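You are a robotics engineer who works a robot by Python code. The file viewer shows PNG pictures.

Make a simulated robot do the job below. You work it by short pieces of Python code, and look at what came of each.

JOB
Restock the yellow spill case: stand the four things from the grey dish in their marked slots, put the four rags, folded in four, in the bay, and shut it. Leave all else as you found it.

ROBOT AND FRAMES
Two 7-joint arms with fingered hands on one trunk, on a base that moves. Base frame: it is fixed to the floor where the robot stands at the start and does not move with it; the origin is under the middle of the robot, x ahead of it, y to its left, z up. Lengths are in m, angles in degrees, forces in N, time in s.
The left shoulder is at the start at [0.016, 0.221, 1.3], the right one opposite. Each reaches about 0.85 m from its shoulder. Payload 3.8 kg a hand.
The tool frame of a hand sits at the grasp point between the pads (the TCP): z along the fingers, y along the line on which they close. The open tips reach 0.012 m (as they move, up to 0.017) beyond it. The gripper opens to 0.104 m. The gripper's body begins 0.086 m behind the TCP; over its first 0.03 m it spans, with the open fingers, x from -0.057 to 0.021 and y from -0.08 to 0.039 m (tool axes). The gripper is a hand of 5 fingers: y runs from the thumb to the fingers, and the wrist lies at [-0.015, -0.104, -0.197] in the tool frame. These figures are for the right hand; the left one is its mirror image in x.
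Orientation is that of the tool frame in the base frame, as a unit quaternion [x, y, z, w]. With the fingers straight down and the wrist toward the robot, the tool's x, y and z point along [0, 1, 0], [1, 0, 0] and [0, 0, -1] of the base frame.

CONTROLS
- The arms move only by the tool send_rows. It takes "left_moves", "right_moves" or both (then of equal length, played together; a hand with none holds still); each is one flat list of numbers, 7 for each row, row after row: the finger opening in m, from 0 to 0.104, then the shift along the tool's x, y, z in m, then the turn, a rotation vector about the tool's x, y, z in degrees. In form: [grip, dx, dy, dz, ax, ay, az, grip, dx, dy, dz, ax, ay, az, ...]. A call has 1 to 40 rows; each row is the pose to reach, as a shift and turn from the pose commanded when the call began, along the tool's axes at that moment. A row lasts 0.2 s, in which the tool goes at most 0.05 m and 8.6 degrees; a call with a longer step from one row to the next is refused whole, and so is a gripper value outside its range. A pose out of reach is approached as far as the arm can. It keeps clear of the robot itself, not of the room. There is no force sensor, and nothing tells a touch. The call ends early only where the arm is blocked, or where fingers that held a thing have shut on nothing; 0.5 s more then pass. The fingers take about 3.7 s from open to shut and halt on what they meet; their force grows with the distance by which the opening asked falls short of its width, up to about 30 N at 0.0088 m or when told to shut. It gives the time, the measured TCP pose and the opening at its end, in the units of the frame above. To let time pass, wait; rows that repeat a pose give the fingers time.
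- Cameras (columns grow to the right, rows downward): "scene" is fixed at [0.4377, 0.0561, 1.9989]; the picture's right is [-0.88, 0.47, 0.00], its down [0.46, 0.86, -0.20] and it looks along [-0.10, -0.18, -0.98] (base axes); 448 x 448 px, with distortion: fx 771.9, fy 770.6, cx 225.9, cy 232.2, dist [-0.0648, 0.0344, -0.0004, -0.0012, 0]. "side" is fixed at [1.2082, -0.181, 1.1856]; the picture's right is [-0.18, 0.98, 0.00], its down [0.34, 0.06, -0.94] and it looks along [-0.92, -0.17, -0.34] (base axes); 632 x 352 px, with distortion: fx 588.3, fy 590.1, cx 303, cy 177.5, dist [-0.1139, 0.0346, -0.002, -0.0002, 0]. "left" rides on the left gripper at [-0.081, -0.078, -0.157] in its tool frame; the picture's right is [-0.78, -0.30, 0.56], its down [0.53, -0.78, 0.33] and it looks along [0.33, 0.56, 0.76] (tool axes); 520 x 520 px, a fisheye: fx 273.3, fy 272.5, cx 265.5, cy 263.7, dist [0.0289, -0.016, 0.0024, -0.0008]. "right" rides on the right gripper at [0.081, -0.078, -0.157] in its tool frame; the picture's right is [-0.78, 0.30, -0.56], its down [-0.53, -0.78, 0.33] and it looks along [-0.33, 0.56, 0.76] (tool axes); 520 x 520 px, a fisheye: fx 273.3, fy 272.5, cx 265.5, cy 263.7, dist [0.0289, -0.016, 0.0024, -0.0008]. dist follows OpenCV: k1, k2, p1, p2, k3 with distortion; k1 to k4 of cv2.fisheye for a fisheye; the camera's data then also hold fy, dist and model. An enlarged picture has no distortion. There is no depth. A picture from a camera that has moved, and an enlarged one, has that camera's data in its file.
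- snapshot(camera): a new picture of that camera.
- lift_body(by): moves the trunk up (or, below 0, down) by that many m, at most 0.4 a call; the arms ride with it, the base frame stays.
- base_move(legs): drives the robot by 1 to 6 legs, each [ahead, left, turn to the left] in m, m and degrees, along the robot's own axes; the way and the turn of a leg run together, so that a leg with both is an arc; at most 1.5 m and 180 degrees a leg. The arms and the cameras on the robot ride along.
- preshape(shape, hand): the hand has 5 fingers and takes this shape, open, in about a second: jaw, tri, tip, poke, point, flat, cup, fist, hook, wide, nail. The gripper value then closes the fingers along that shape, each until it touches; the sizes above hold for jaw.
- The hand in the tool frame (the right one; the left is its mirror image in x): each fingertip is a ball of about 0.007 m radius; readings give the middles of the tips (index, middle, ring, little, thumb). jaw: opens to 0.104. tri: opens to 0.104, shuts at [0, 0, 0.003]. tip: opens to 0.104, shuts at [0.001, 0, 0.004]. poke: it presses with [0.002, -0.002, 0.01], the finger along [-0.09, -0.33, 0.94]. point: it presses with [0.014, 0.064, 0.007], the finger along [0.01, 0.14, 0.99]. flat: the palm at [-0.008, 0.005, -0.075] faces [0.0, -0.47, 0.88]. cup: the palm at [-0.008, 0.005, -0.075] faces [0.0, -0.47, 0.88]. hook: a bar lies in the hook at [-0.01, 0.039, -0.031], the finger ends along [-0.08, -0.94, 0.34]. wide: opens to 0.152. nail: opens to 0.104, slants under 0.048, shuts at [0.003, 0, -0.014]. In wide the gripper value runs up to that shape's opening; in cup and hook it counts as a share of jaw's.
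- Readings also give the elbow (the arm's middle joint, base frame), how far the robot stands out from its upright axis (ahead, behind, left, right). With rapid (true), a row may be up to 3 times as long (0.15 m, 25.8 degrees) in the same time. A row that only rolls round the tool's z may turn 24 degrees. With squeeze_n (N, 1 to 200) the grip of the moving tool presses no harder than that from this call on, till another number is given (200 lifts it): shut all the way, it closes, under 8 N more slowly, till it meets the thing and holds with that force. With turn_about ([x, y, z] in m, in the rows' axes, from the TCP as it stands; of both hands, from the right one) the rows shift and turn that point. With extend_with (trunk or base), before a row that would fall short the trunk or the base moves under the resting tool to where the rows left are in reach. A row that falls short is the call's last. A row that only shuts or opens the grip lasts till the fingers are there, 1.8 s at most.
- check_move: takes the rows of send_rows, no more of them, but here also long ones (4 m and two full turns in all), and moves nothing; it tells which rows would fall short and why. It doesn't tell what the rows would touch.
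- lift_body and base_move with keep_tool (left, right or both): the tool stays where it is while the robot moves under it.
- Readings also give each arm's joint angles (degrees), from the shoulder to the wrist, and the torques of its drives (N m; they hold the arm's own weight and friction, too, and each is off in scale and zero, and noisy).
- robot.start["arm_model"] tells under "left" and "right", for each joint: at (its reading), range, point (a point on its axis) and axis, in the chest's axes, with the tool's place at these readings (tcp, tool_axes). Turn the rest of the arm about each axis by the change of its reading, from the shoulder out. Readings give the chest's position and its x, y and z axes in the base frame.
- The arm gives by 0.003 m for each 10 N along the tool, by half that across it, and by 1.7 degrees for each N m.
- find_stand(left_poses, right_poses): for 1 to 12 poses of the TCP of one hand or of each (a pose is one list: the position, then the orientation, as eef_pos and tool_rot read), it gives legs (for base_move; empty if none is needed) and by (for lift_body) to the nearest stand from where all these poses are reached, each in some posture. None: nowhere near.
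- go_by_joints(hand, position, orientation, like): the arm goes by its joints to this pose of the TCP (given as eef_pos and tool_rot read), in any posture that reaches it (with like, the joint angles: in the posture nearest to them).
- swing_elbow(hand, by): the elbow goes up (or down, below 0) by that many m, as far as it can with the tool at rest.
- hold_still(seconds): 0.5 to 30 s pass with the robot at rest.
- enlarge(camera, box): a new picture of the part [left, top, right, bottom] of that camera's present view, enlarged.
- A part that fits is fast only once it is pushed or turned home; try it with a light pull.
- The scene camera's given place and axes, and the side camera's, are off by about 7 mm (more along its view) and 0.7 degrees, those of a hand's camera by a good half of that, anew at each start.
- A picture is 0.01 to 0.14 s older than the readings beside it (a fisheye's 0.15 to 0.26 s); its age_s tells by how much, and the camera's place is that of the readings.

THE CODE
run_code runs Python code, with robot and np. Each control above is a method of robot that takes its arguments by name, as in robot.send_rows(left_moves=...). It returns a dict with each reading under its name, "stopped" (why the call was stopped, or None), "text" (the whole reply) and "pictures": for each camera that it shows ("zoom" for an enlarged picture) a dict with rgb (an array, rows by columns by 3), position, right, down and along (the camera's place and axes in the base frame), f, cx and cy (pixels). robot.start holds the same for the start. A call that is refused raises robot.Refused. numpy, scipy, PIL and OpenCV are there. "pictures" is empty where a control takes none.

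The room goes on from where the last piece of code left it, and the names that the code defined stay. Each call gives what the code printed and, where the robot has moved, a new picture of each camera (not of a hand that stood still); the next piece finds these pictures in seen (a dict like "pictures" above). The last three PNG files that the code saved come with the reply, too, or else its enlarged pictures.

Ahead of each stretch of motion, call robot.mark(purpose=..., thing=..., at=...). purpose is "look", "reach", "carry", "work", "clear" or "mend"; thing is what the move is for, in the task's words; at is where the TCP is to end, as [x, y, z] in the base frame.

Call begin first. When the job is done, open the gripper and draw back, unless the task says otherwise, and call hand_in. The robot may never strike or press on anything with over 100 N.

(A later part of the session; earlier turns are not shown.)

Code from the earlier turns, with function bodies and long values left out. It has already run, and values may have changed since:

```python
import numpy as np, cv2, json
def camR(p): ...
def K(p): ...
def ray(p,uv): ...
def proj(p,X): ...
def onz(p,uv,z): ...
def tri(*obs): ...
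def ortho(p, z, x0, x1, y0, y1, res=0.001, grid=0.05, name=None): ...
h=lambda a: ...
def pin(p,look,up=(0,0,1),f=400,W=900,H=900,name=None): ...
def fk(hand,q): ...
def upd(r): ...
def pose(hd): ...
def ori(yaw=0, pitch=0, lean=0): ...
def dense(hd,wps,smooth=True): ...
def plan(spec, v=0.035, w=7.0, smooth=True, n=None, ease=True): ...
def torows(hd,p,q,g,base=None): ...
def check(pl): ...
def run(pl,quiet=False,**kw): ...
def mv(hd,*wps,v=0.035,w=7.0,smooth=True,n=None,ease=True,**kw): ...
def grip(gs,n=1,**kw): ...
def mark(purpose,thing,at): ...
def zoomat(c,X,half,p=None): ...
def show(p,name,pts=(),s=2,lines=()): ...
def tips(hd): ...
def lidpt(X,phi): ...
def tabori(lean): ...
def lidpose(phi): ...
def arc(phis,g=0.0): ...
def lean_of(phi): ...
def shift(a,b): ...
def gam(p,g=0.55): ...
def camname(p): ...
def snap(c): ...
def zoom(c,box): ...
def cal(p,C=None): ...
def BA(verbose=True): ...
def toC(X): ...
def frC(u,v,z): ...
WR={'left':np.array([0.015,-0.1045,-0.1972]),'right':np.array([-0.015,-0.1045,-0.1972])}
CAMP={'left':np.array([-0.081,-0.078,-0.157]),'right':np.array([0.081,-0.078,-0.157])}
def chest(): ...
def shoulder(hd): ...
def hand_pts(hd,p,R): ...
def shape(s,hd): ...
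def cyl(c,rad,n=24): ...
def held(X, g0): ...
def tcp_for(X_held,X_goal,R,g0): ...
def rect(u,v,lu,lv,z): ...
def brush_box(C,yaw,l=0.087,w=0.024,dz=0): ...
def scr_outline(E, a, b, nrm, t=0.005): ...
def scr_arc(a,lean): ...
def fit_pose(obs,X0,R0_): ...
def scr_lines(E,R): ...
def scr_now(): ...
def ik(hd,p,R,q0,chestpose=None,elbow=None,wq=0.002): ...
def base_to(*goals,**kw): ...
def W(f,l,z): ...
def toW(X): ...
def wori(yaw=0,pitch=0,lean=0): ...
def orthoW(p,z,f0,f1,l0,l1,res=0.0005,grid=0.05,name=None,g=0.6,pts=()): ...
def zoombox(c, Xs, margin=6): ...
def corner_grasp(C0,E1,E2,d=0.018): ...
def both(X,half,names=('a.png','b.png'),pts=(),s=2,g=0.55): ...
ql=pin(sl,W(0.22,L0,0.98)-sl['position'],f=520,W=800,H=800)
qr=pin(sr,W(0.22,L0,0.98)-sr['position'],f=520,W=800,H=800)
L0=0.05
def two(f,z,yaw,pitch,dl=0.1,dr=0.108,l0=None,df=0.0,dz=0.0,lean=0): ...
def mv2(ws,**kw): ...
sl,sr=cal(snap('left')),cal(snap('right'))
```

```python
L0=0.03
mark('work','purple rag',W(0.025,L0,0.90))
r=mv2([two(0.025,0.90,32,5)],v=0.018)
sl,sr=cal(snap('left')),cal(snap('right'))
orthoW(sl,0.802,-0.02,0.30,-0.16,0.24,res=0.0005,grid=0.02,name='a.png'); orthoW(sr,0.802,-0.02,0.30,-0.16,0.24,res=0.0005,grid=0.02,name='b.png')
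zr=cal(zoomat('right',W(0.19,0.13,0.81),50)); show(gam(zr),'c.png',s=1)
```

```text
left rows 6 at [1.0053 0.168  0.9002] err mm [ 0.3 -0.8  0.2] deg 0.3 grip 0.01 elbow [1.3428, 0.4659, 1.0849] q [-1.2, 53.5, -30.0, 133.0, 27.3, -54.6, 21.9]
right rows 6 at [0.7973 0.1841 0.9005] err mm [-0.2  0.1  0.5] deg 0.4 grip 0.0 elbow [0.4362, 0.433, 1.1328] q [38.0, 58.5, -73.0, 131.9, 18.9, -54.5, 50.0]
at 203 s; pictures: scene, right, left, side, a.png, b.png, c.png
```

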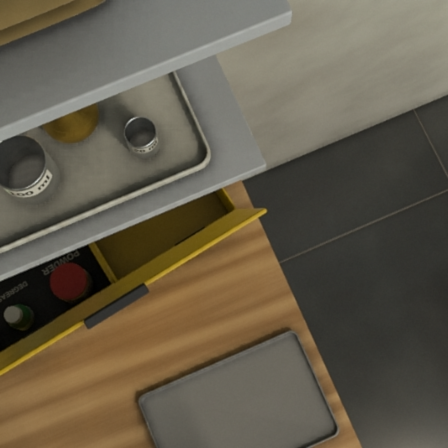

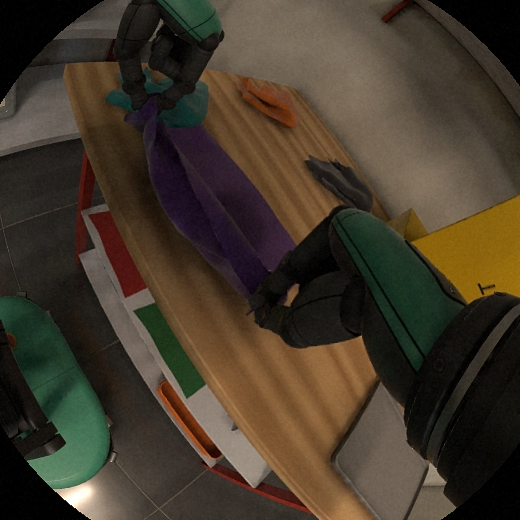

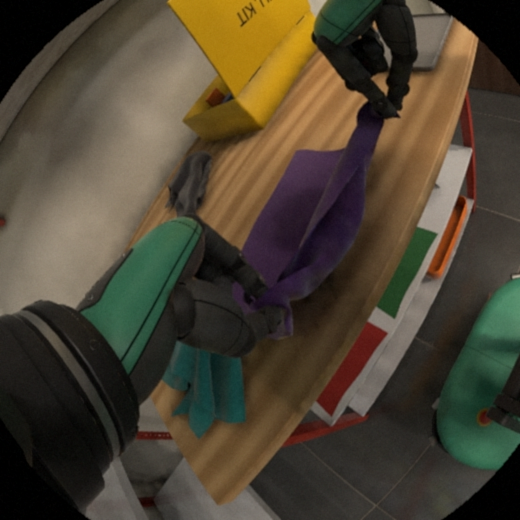

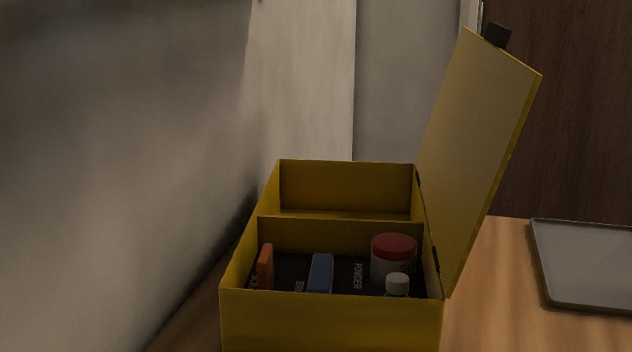

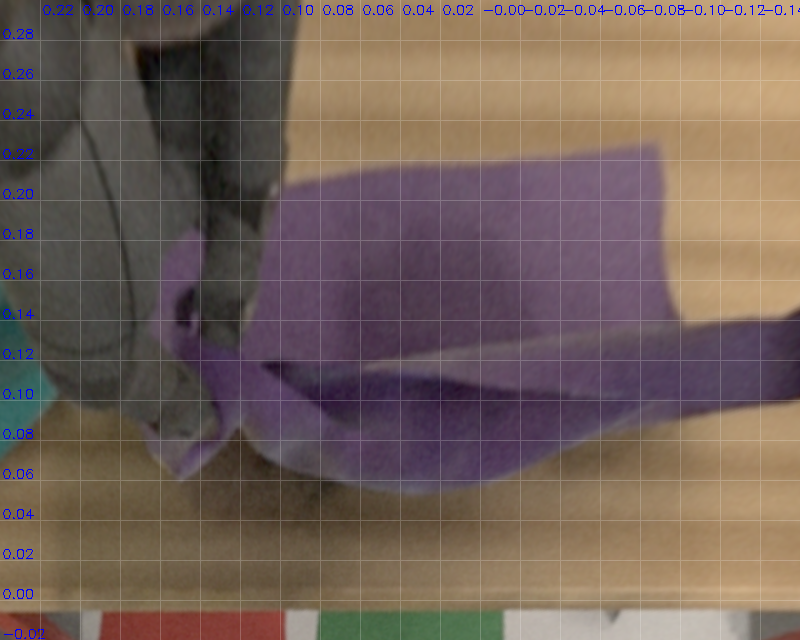

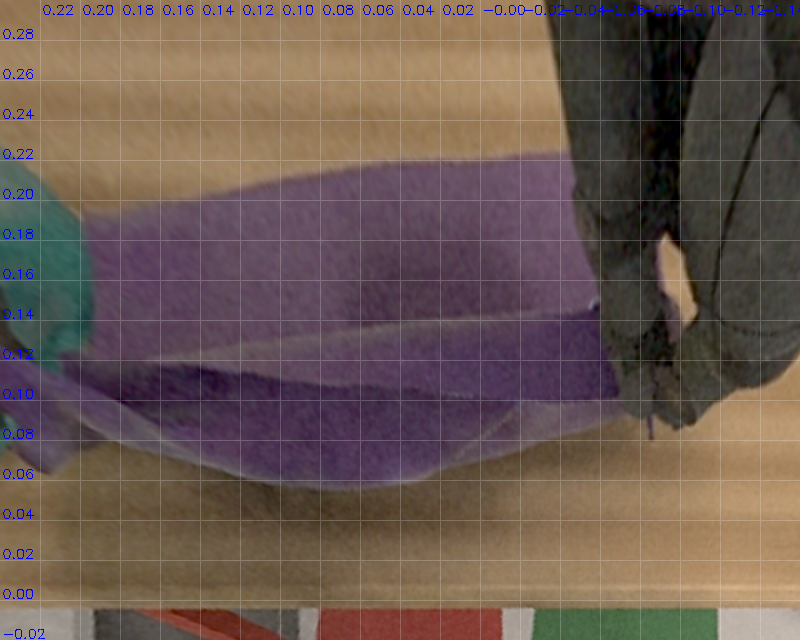

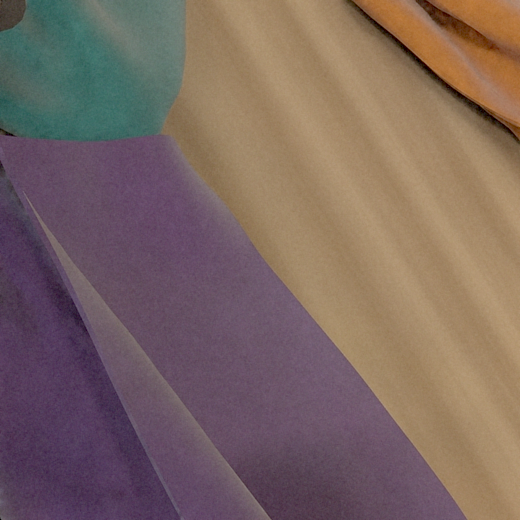

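```python
def spheres(hd,p,R):
    m=1 if hd=='right' else -1
    S=[(WR[hd],0.06),(CAMP[hd],0.028),((CAMP[hd]+np.array([-m*0.015,-0.075,-0.155]))/2,0.018),([-m*0.015,-0.06,-0.14],0.042),([-m*0.015,-0.02,-0.10],0.042),([m*0.008,0.035,-0.07],0.016),([-m*0.045,0.035,-0.07],0.016),([-m*0.018,0.035,-0.07],0.016),
       ([-m*0.045,0.025,-0.04],0.012),([-m*0.015,0.025,-0.03],0.012),([m*0.005,0.035,-0.03],0.012),([0,-0.04,-0.065],0.022),([0,-0.03,-0.025],0.012),([0,0,0],0.012)]
    return np.array([p+R.apply(np.array(c,float)) for c,_ in S]),np.array([r_ for _,r_ in S])
def env_clear(C,Rd):
    c=toC(C); a=np.radians(16.3); ax=np.array([np.sin(a),np.cos(a)]); d=np.c_[c[:,1]-0.111,c[:,2]-0.892]; s=d@ax; n_=d@np.array([ax[1],-ax[0]])
    lid=np.sqrt(np.maximum(np.abs(c[:,0])-0.203,0)**2+np.maximum(np.maximum(-s,s-0.222),0)**2+n_**2)-Rd-0.002
    w_=toW(C); shelf=np.sqrt(np.maximum(0.352-w_[:,0],0)**2+np.maximum(np.maximum(1.255-w_[:,2],w_[:,2]-1.285),0)**2)-Rd
    wall=0.655-w_[:,0]-Rd
    box=np.sqrt(np.maximum(np.abs(c[:,0])-0.2,0)**2+np.maximum(np.abs(c[:,1])-0.11,0)**2+np.maximum(c[:,2]-0.892,0)**2)-Rd
    return dict(lid=lid.min(),shelf=shelf.min(),wall=wall.min(),case=box.min())
def clear(pl):
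    N=len(next(iter(pl.values()))[0]); out={}
    for i in range(N):
        S={hd:(spheres(hd,pl[hd][0][i],pl[hd][1][i]) if hd in pl else spheres(hd,*pose(hd))) for hd in ('left','right')}
        for hd in pl:
            for k,v in env_clear(*S[hd]).items(): out[k]=min(out.get(k,9),v)
        d=np.linalg.norm(S['left'][0][:,None]-S['right'][0][None],axis=2)-S['left'][1][:,None]-S['right'][1][None]
        out['hands']=min(out.get('hands',9),d.min())
    out={k:round(float(v),3) for k,v in out.items()}; print('clear',out); return out
def pl2(ws,v=0.025,w=7.0,ease=True): return plan({'left':[a for a,b in ws],'right':[b for a,b in ws]},v=v,w=w,ease=ease)
L0=0.015
pl=pl2([two(0.12,0.985,28,12,l0=0.025),two(0.235,1.055,28,22)],v=0.025); c_=clear(pl)
mark('mend','purple rag',W(0.235,L0,1.055))
if min(c_.values())>0.012: r=run(pl)
sl,sr=cal(snap('left')),cal(snap('right'))
ql=pin(sl,W(0.235,L0,0.90)-sl['position'],f=620,W=800,H=800); qr=pin(sr,W(0.235,L0,0.90)-sr['position'],f=620,W=800,H=800)
show(gam(ql),'a.png',s=1); show(gam(qr),'b.png',s=1)
```

```text
clear {'lid': 0.01, 'shelf': 0.136, 'wall': 0.377, 'case': 0.19, 'hands': 0.112}
at 203 s; pictures: a.png, b.png
```

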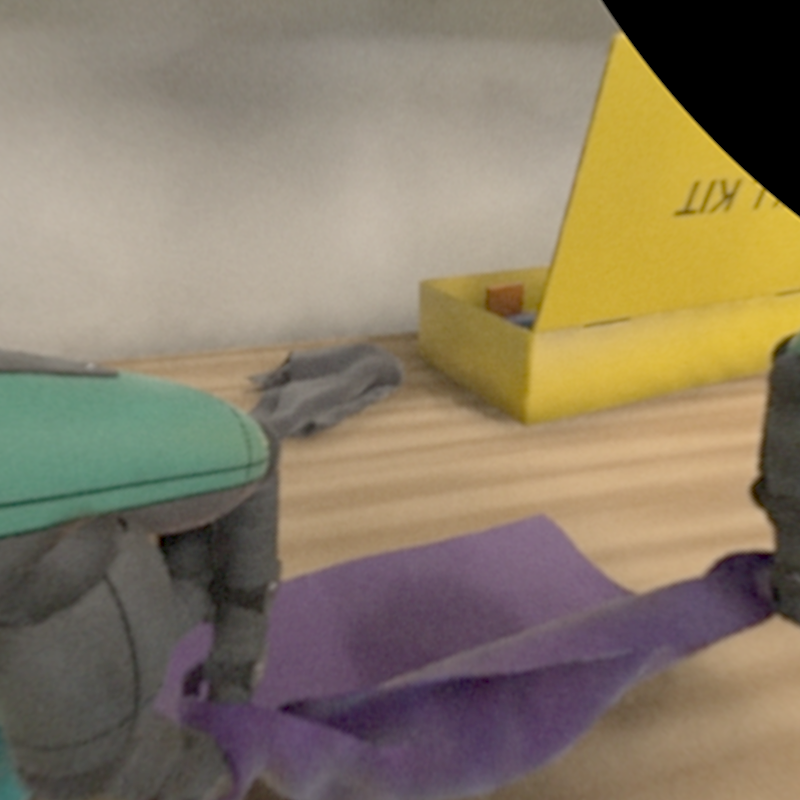

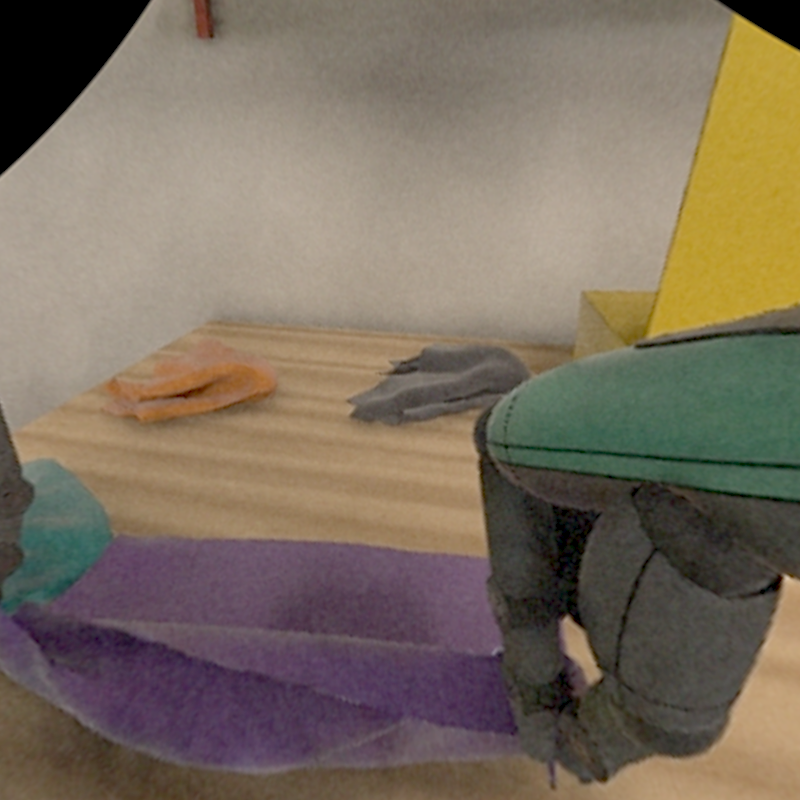

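```python
L0=0.02
pl=pl2([two(0.115,0.985,28,14,l0=0.025),two(0.225,1.055,26,30)],v=0.025); c_=clear(pl)
mark('mend','purple rag',W(0.225,L0,1.055))
if min(c_.values())>0.012: r=run(pl)
def views(X,f=620):
    sl,sr=cal(snap('left')),cal(snap('right'))
    ql=pin(sl,X-sl['position'],f=f,W=800,H=800); qr=pin(sr,X-sr['position'],f=f,W=800,H=800)
    show(gam(ql),'a.png',s=1); show(gam(qr),'b.png',s=1); return ql,qr
ql,qr=views(W(0.225,L0,0.92))
```

```text
clear {'lid': 0.026, 'shelf': 0.149, 'wall': 0.397, 'case': 0.197, 'hands': 0.113}
left rows 12 at [ 0.9803 -0.0297  1.0546] err mm [-0.1  0.2 -0.4] deg 0.3 grip 0.01 elbow [1.2822, 0.3691, 1.0638] q [25.0, 38.6, -26.4, 115.0, 32.2, -47.5, 16.0]
right rows 12 at [ 0.7725 -0.0151  1.0548] err mm [-0.4 -0.4 -0.2] deg 0.2 grip 0.0 elbow [0.4518, 0.3839, 1.1501] q [50.5, 52.2, -59.5, 114.8, 23.0, -40.6, 47.8]
at 206 s; pictures: scene, right, left, side, a.png, b.png
```

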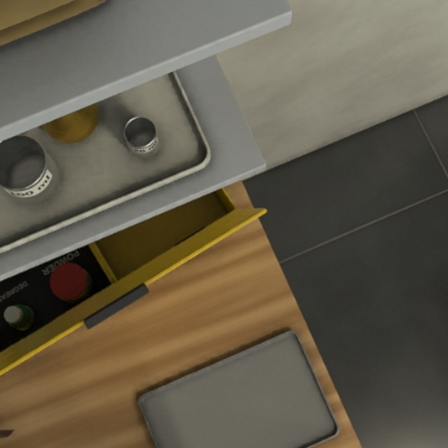

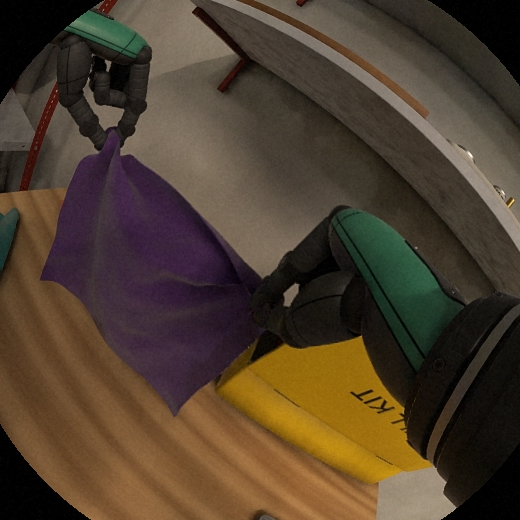

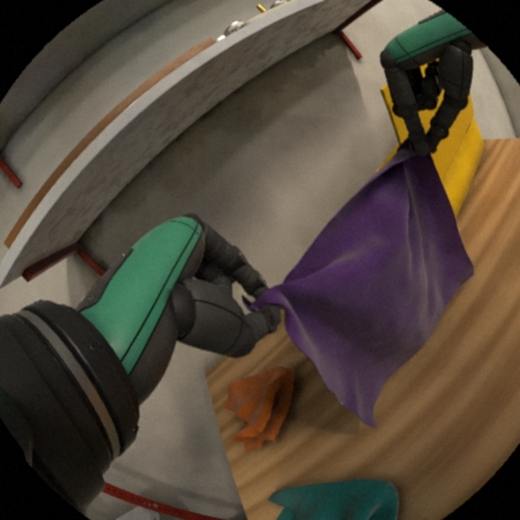

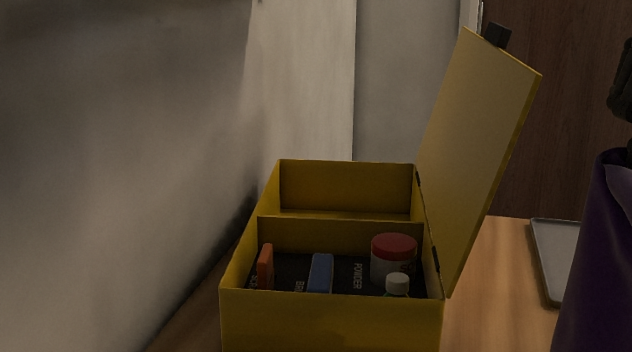

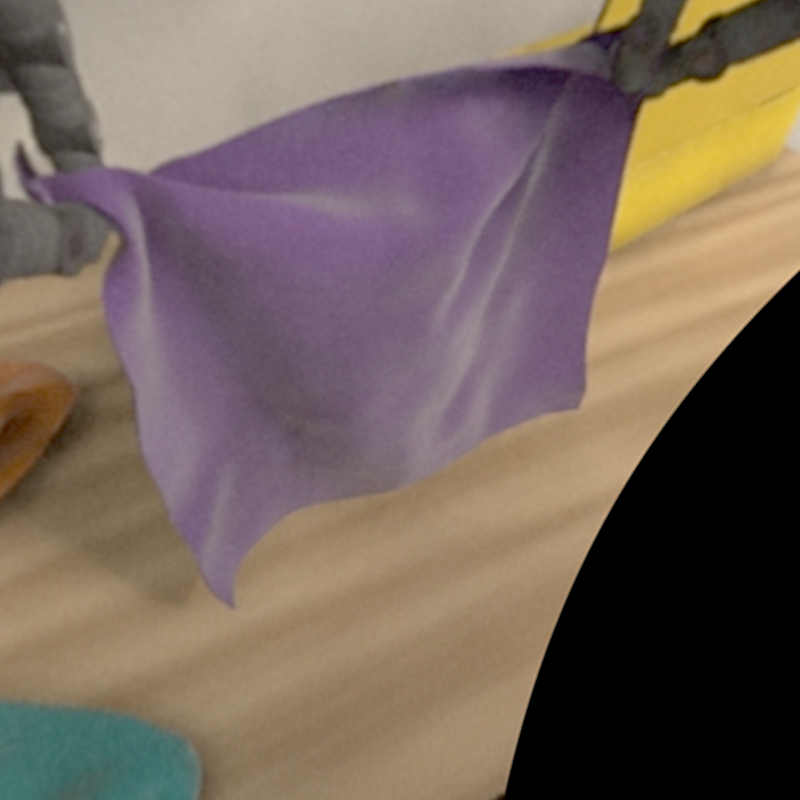

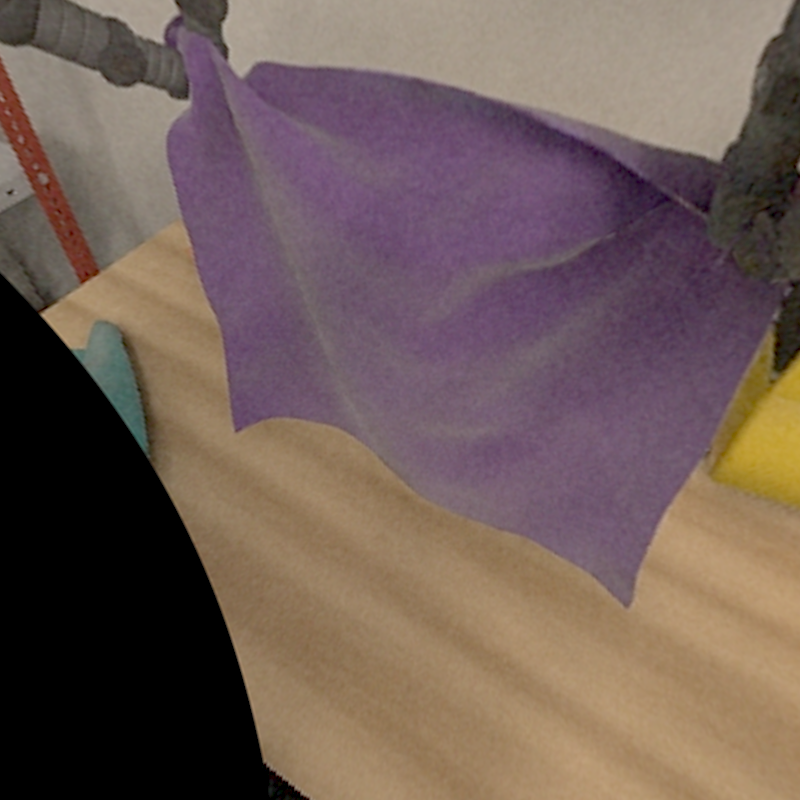

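```python
cs_=[tri((ql,a),(qr,b))[0] for a,b in (((235,609),(236,433)),((580,408),(629,608)))]; print([toW(c) for c in cs_])
zt=1.055-(np.mean([c[2] for c in cs_])-0.802); print('touch at',zt)
mark('work','purple rag',W(0.03,L0,0.905))
pl=pl2([two(0.225,zt+0.006,26,28),two(0.195,zt-0.012,26,25),two(0.145,zt-0.035,27,20),two(0.03,0.905,32,5)],v=[0.02,0.016,0.02,0.022]); clear(pl); r=run(pl)
def tops(f0=-0.02,f1=0.30,l0=-0.16,l1=0.24,z=0.802,res=0.0005,pts=()):
    sl,sr=cal(snap('left')),cal(snap('right'))
    orthoW(sl,z,f0,f1,l0,l1,res=res,grid=0.02,name='a.png',pts=pts); orthoW(sr,z,f0,f1,l0,l1,res=res,grid=0.02,name='b.png',pts=pts); return sl,sr
sl,sr=tops()
zr=cal(zoomat('right',W(0.18,0.12,0.81),50)); show(gam(zr),'c.png',s=1)
```

```text
[array([0.2038, 0.1295, 0.8397]), array([ 0.2279, -0.118 ,  0.8323])]
touch at 1.021
clear {'lid': 0.025, 'shelf': 0.155, 'wall': 0.395, 'case': 0.175, 'hands': 0.111}
left rows 14 at [0.9953 0.1648 0.9054] err mm [0.7 0.3 0.4] deg 0.2 grip 0.0095 elbow [1.334, 0.461, 1.075] q [0.8, 50.8, -30.8, 132.6, 27.3, -57.4, 21.2]
right rows 14 at [0.7871 0.1808 0.9058] err mm [-0.1  1.   0.8] deg 0.3 grip 0.0 elbow [0.4309, 0.4371, 1.14] q [38.0, 60.2, -71.6, 132.2, 21.2, -53.8, 49.0]
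at 210 s; pictures: scene, right, left, side, a.png, b.png, c.png
```

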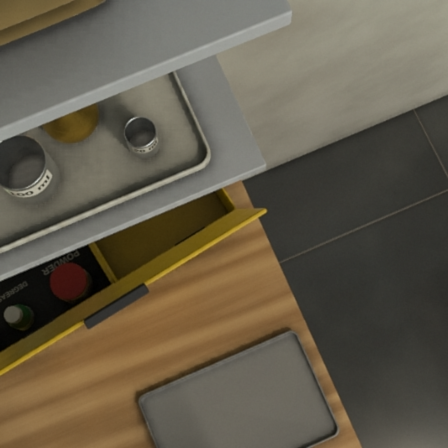

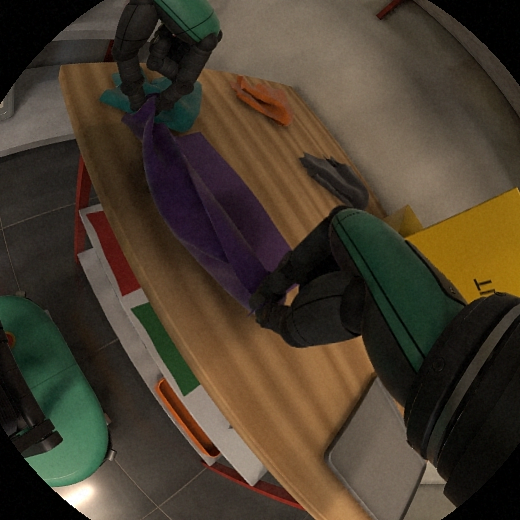

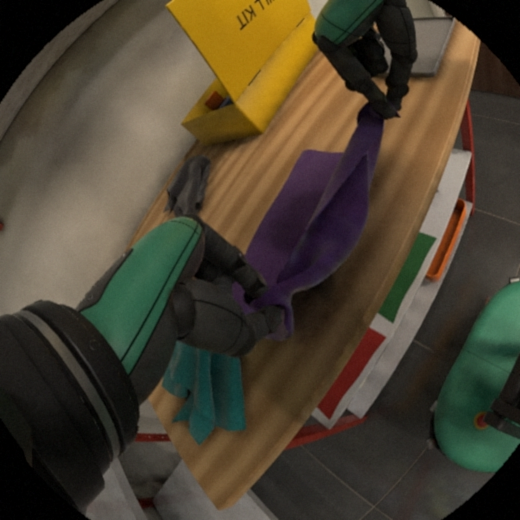

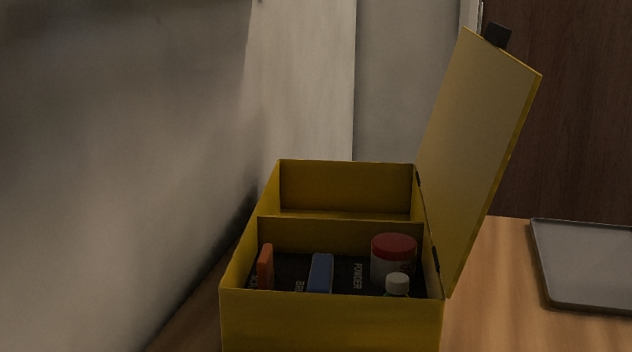

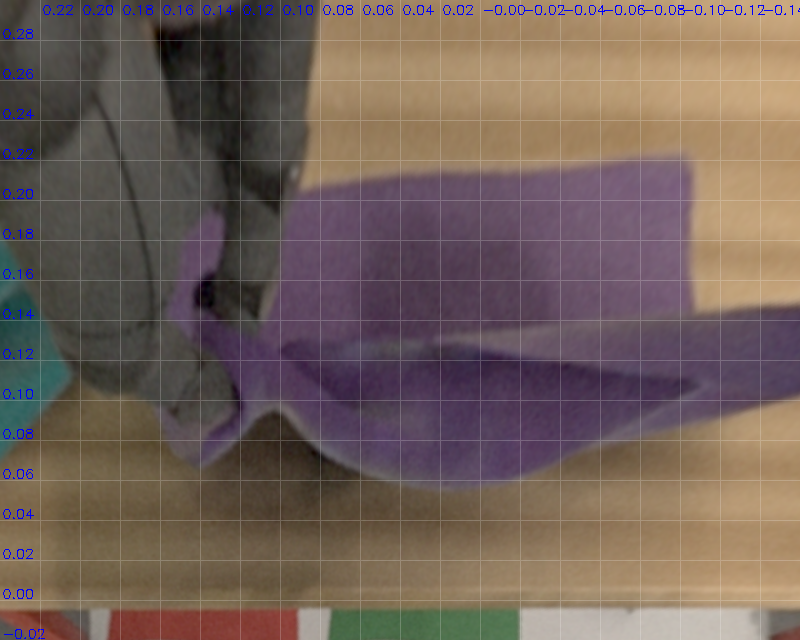

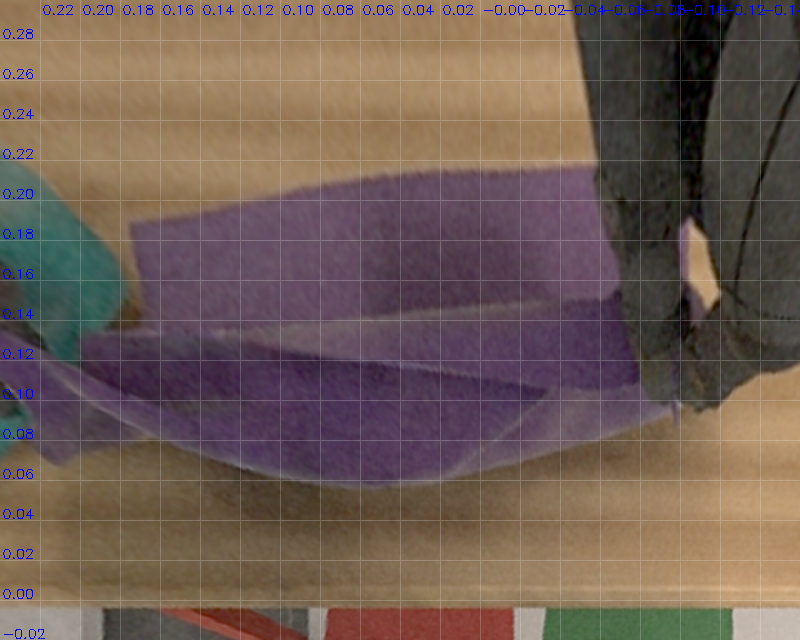

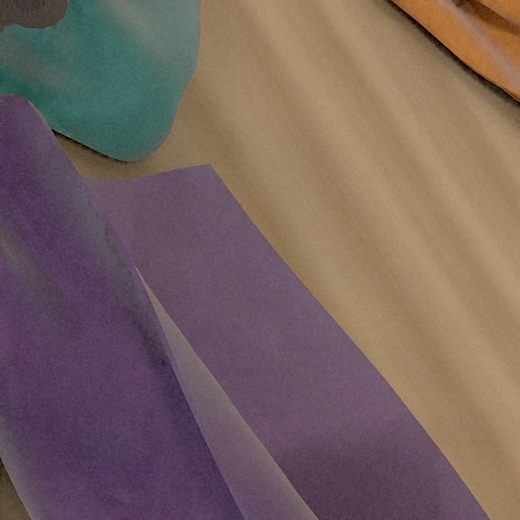

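```python
mark('work','purple rag',W(0.19,0.025,0.825))
pl=plan({'left':[(W(0.08,0.128,0.905),wori(-35,3)),(W(0.135,0.135,0.872),wori(-38,0)),(W(0.168,0.138,0.83),wori(-40,0))],
         'right':[(W(0.095,-0.088,0.915),wori(35,3)),(W(0.165,-0.09,0.88),wori(38,0)),(W(0.208,-0.09,0.83),wori(40,0))]},v=0.02); clear(pl); r=run(pl)
sl,sr=tops(); zl=cal(zoomat('left',W(0.2,-0.08,0.82),55)); show(gam(zl),'c.png')
```

```text
clear {'lid': 0.064, 'shelf': 0.249, 'wall': 0.375, 'case': 0.074, 'hands': 0.114}
left rows 12 at [1.0021 0.0257 0.8305] err mm [-0.4  0.1  0.5] deg 0.4 grip 0.0091 elbow [1.2641, 0.3659, 1.0531] q [25.9, 35.5, -39.8, 91.4, 47.9, -52.9, -9.6]
right rows 12 at [0.7728 0.0025 0.8296] err mm [ 0.6  0.1 -0.4] deg 0.3 grip 0.0 elbow [0.5161, 0.3371, 1.117] q [52.8, 35.8, -74.5, 80.7, 55.8, -39.9, 6.9]
at 213 s; pictures: scene, right, left, side, a.png, b.png, c.png
```

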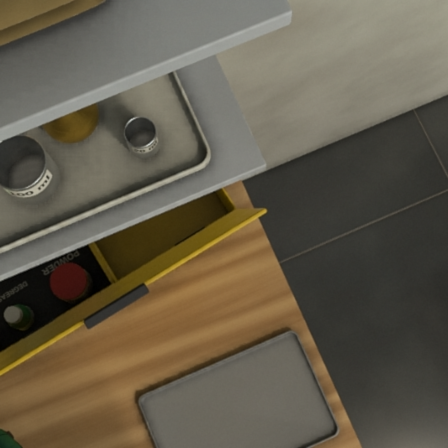

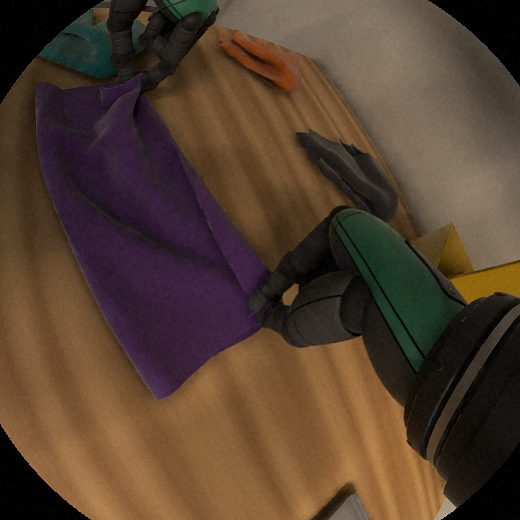

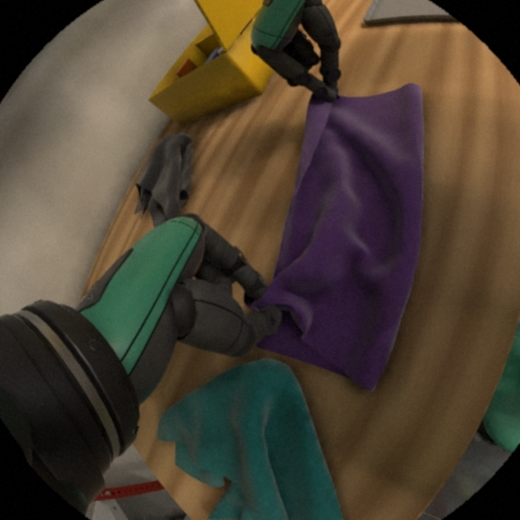

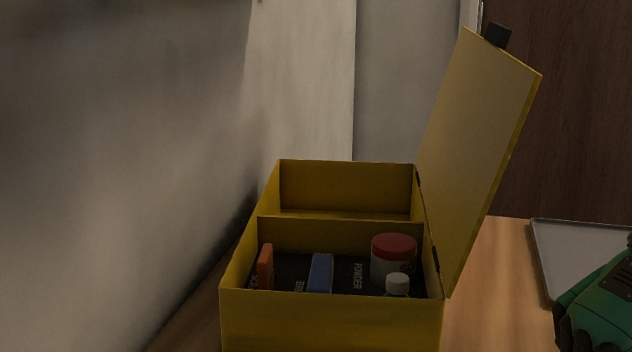

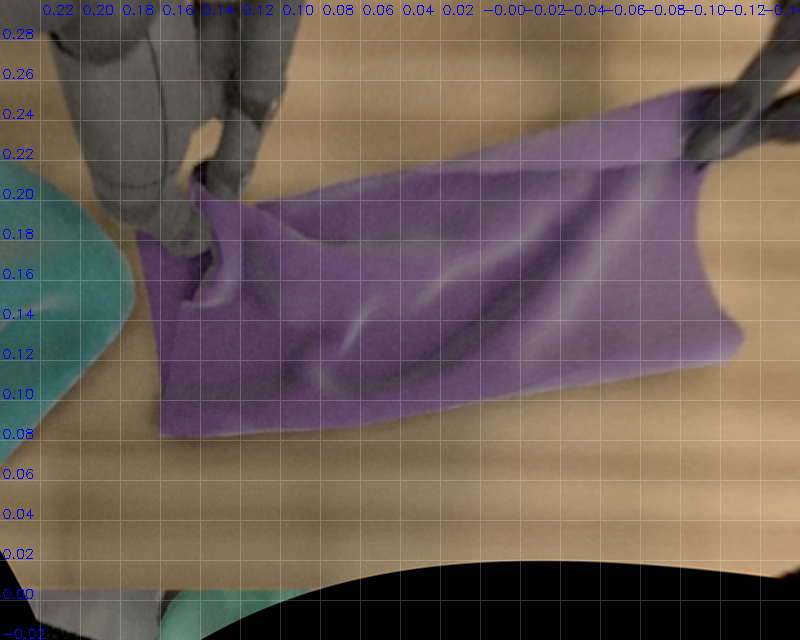

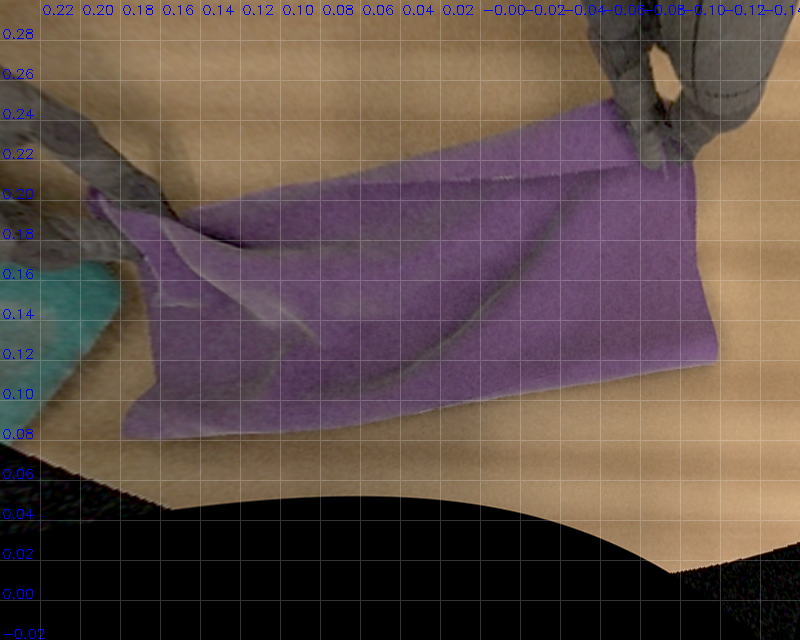

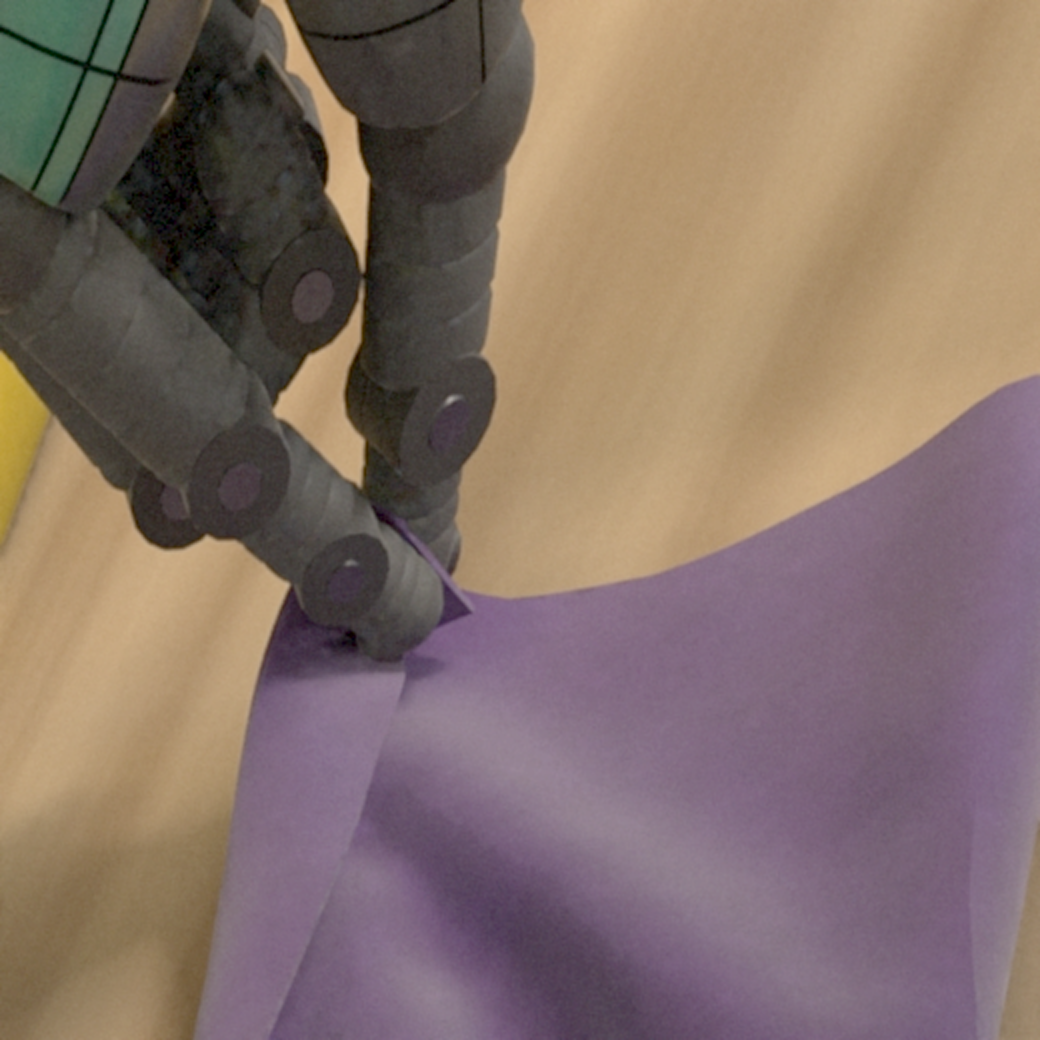

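```python
mark('work','purple rag',W(0.18,0.025,0.82))
pl=plan({'left':[(W(0.155,0.138,0.84),),(W(0.165,0.14,0.821),)],'right':[(W(0.155,-0.086,0.865),),(W(0.183,-0.087,0.823),)]},v=0.015); r=run(pl)
mark('clear','purple rag',W(0.2,0.025,0.88))
r=grip({'left':0.03,'right':0.026},n=3)
pl=plan({'left':[(W(0.172,0.148,0.85),),(W(0.16,0.16,0.90),wori(-40,0),0.04)],'right':[(W(0.198,-0.098,0.85),),(W(0.19,-0.11,0.90),None,0.04)]},v=0.016); r=run(pl)
sl,sr=tops()
```

```text
left rows 9 at [1.005  0.0287 0.8211] err mm [0.3 0.3 0.1] deg 0.0 grip 0.0091 elbow [1.265, 0.3689, 1.0509] q [25.0, 35.7, -39.9, 91.0, 47.9, -51.7, -10.1]
right rows 9 at [0.7769 0.0272 0.8234] err mm [-0.1  0.1  0.4] deg 0.4 grip 0.0 elbow [0.5049, 0.348, 1.115] q [51.1, 38.5, -75.6, 86.3, 52.0, -39.7, 11.9]
{'left': 0.0314, 'right': 0.0263}
left rows 7 at [1.0245 0.032  0.9004] err mm [-0.5  0.   0.4] deg 0.4 grip 0.0404 elbow [1.295, 0.3678, 1.075] q [26.8, 42.4, -35.5, 102.1, 52.7, -60.4, -7.1]
right rows 7 at [0.7537 0.0213 0.9002] err mm [ 0.2 -0.5  0.2] deg 0.6 grip 0.0392 elbow [0.4769, 0.351, 1.149] q [57.0, 45.4, -73.2, 94.8, 59.2, -46.5, 10.0]
at 218 s; pictures: scene, right, left, side, a.png, b.png
```

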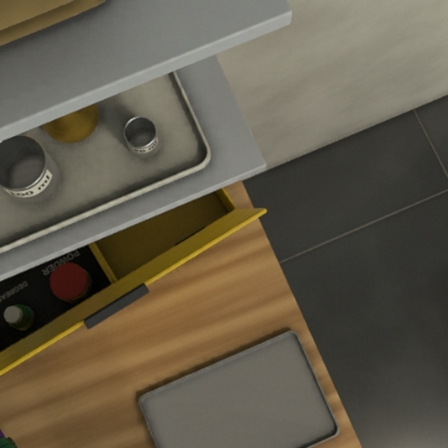

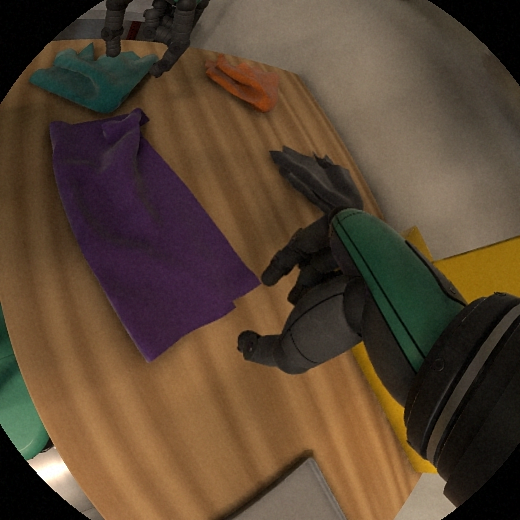

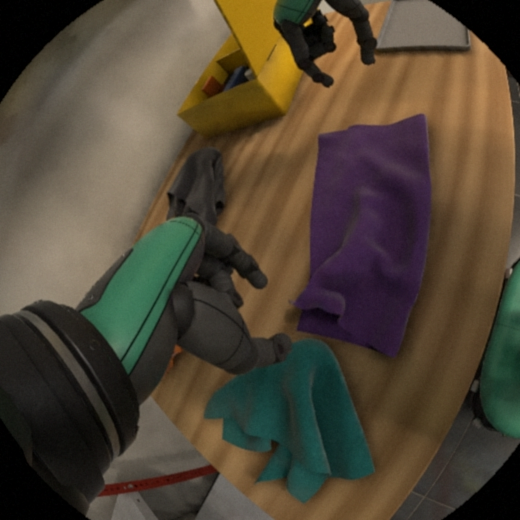

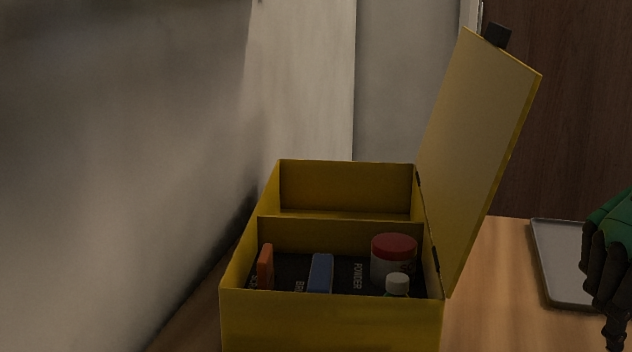

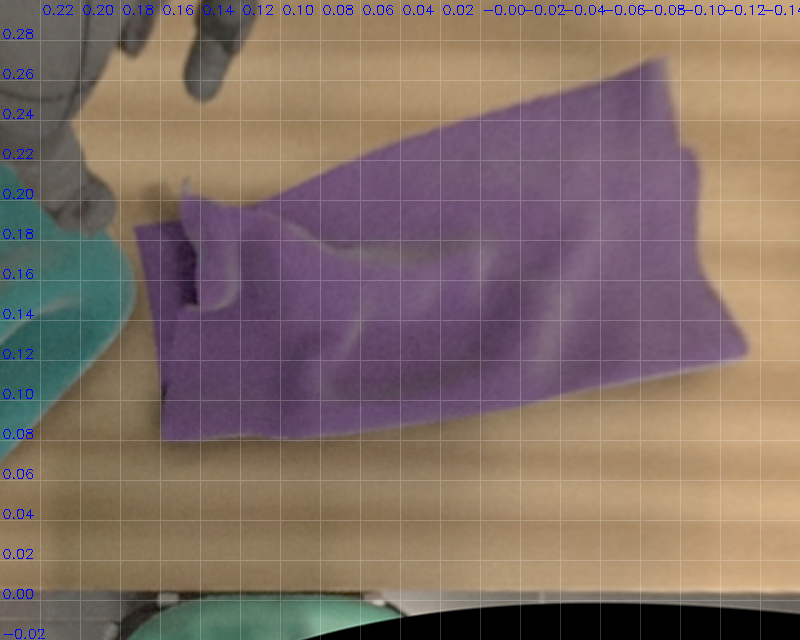

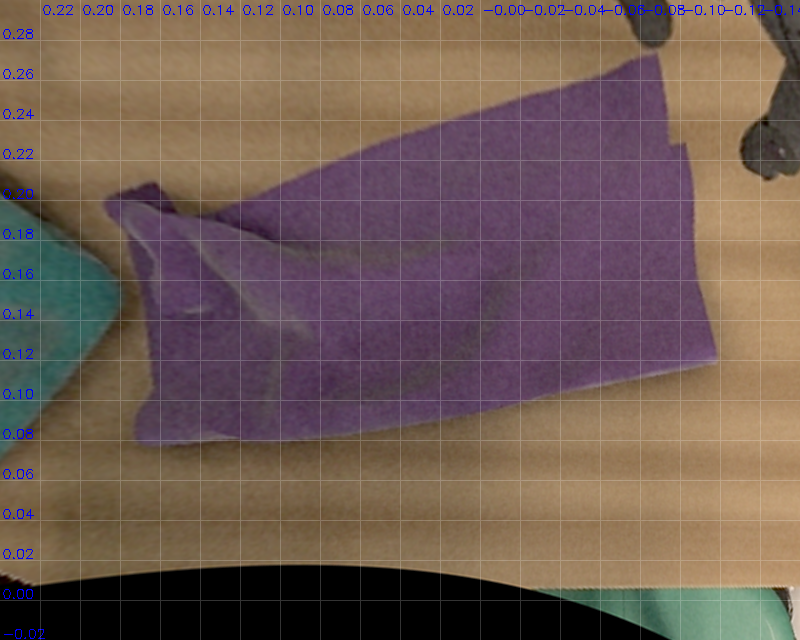

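```python
zl,zr=both(W(0.17,0.135,0.81),42)
```

```text
at 218 s; pictures: a.png, b.png
```

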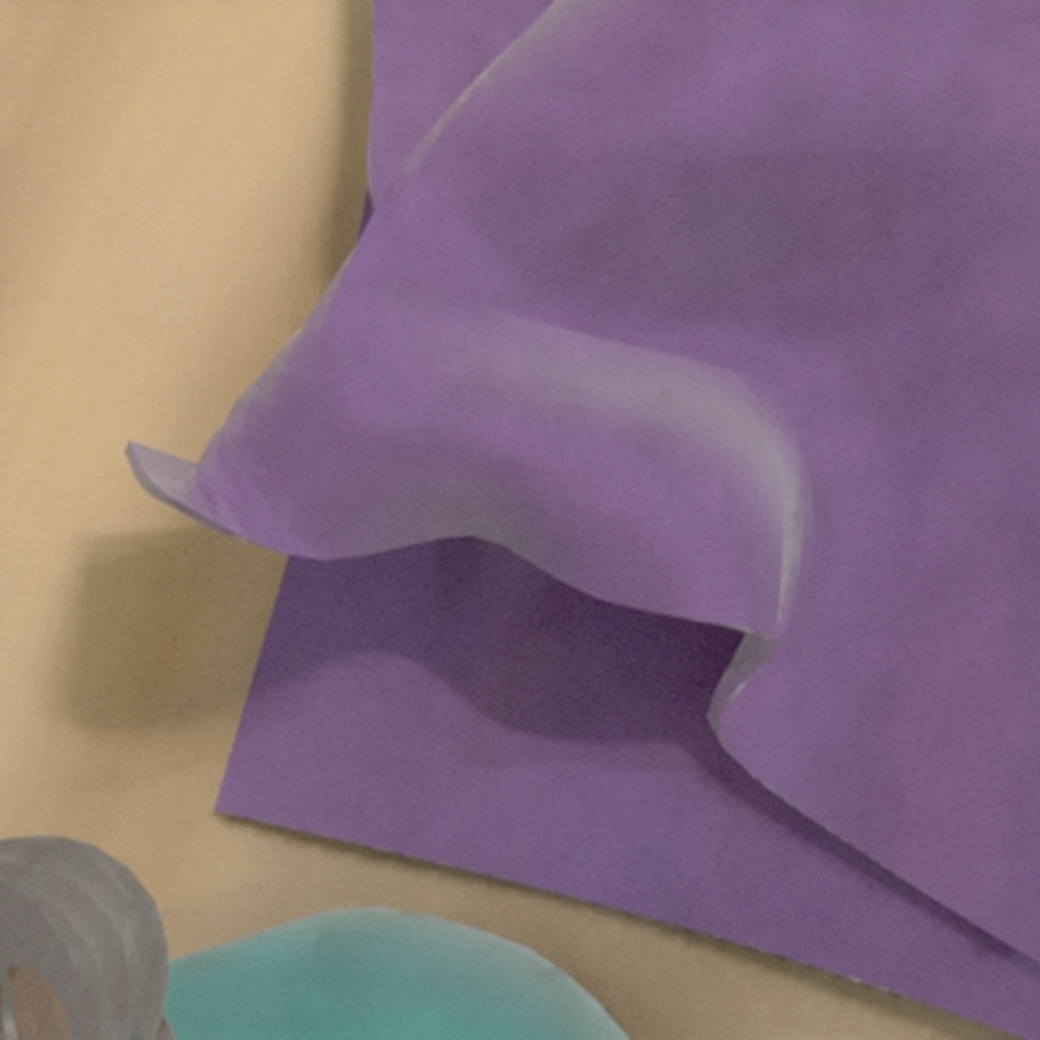

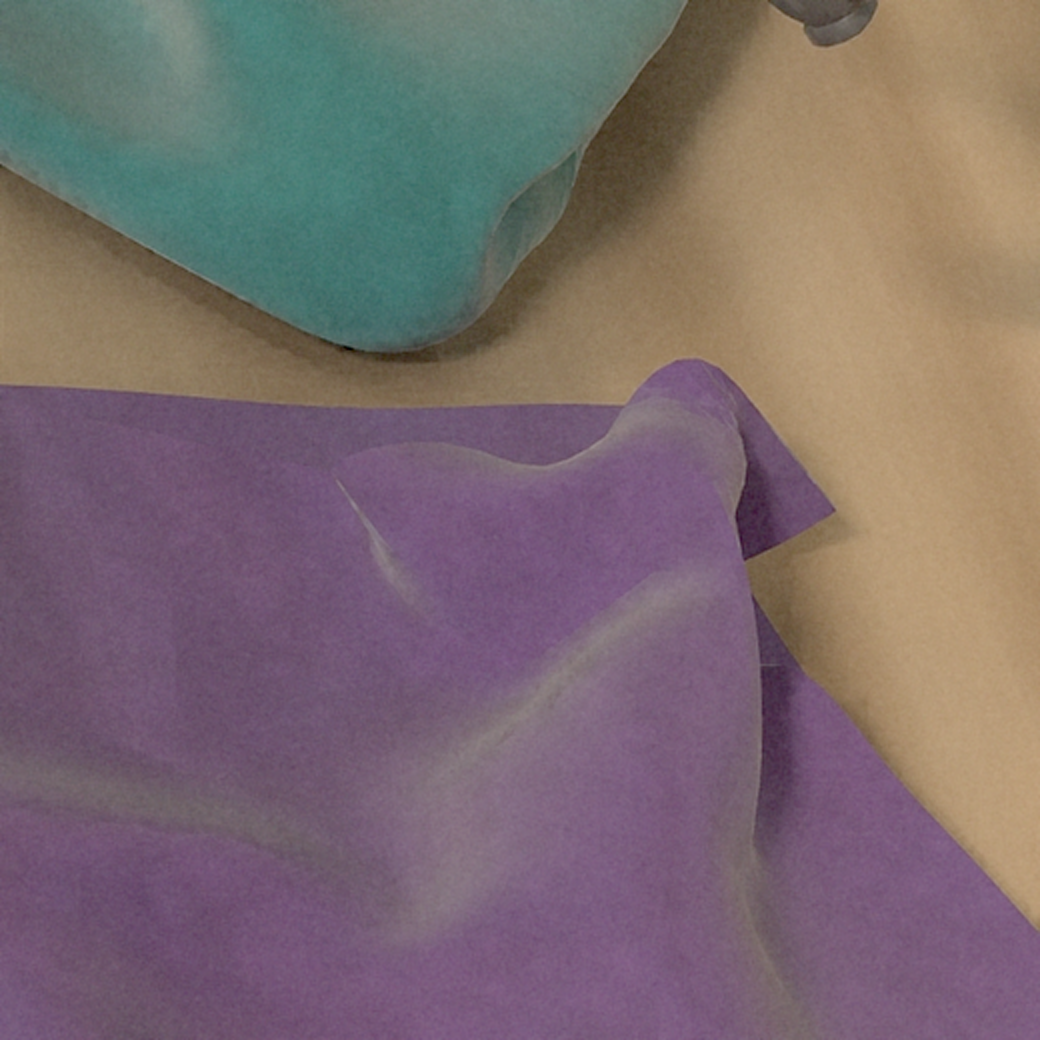

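```python
for o in (((128,441),(835,511)),((305,556),(692,358)),((470,536),(548,466)),((778,638),(337,480)),((216,809),(640,407))):
    X,e_=tri((zl,h(o[0])),(zr,h(o[1]))); print(toW(X),e_)
zr2=cal(zoomat('right',W(0.24,-0.08,0.803),75)); orthoW(zr2,0.8025,0.18,0.30,-0.13,0.0,res=0.0002,grid=0.01,name='a.png')
zl2=cal(zoomat('left',W(0.17,0.135,0.81),60)); orthoW(zl2,0.82,0.12,0.24,0.08,0.2,res=0.0002,grid=0.01,name='b.png')
```

```text
[0.202  0.1464 0.8166] [0.0007 0.0007]
[0.1772 0.1499 0.8325] [0.0054 0.0054]
[0.1635 0.1425 0.8215] [0.0001 0.0001]
[0.1387 0.1406 0.8162] [0.0005 0.0005]
[0.1854 0.1737 0.8043] [0.0004 0.0004]
at 218 s; pictures: a.png, b.png
```

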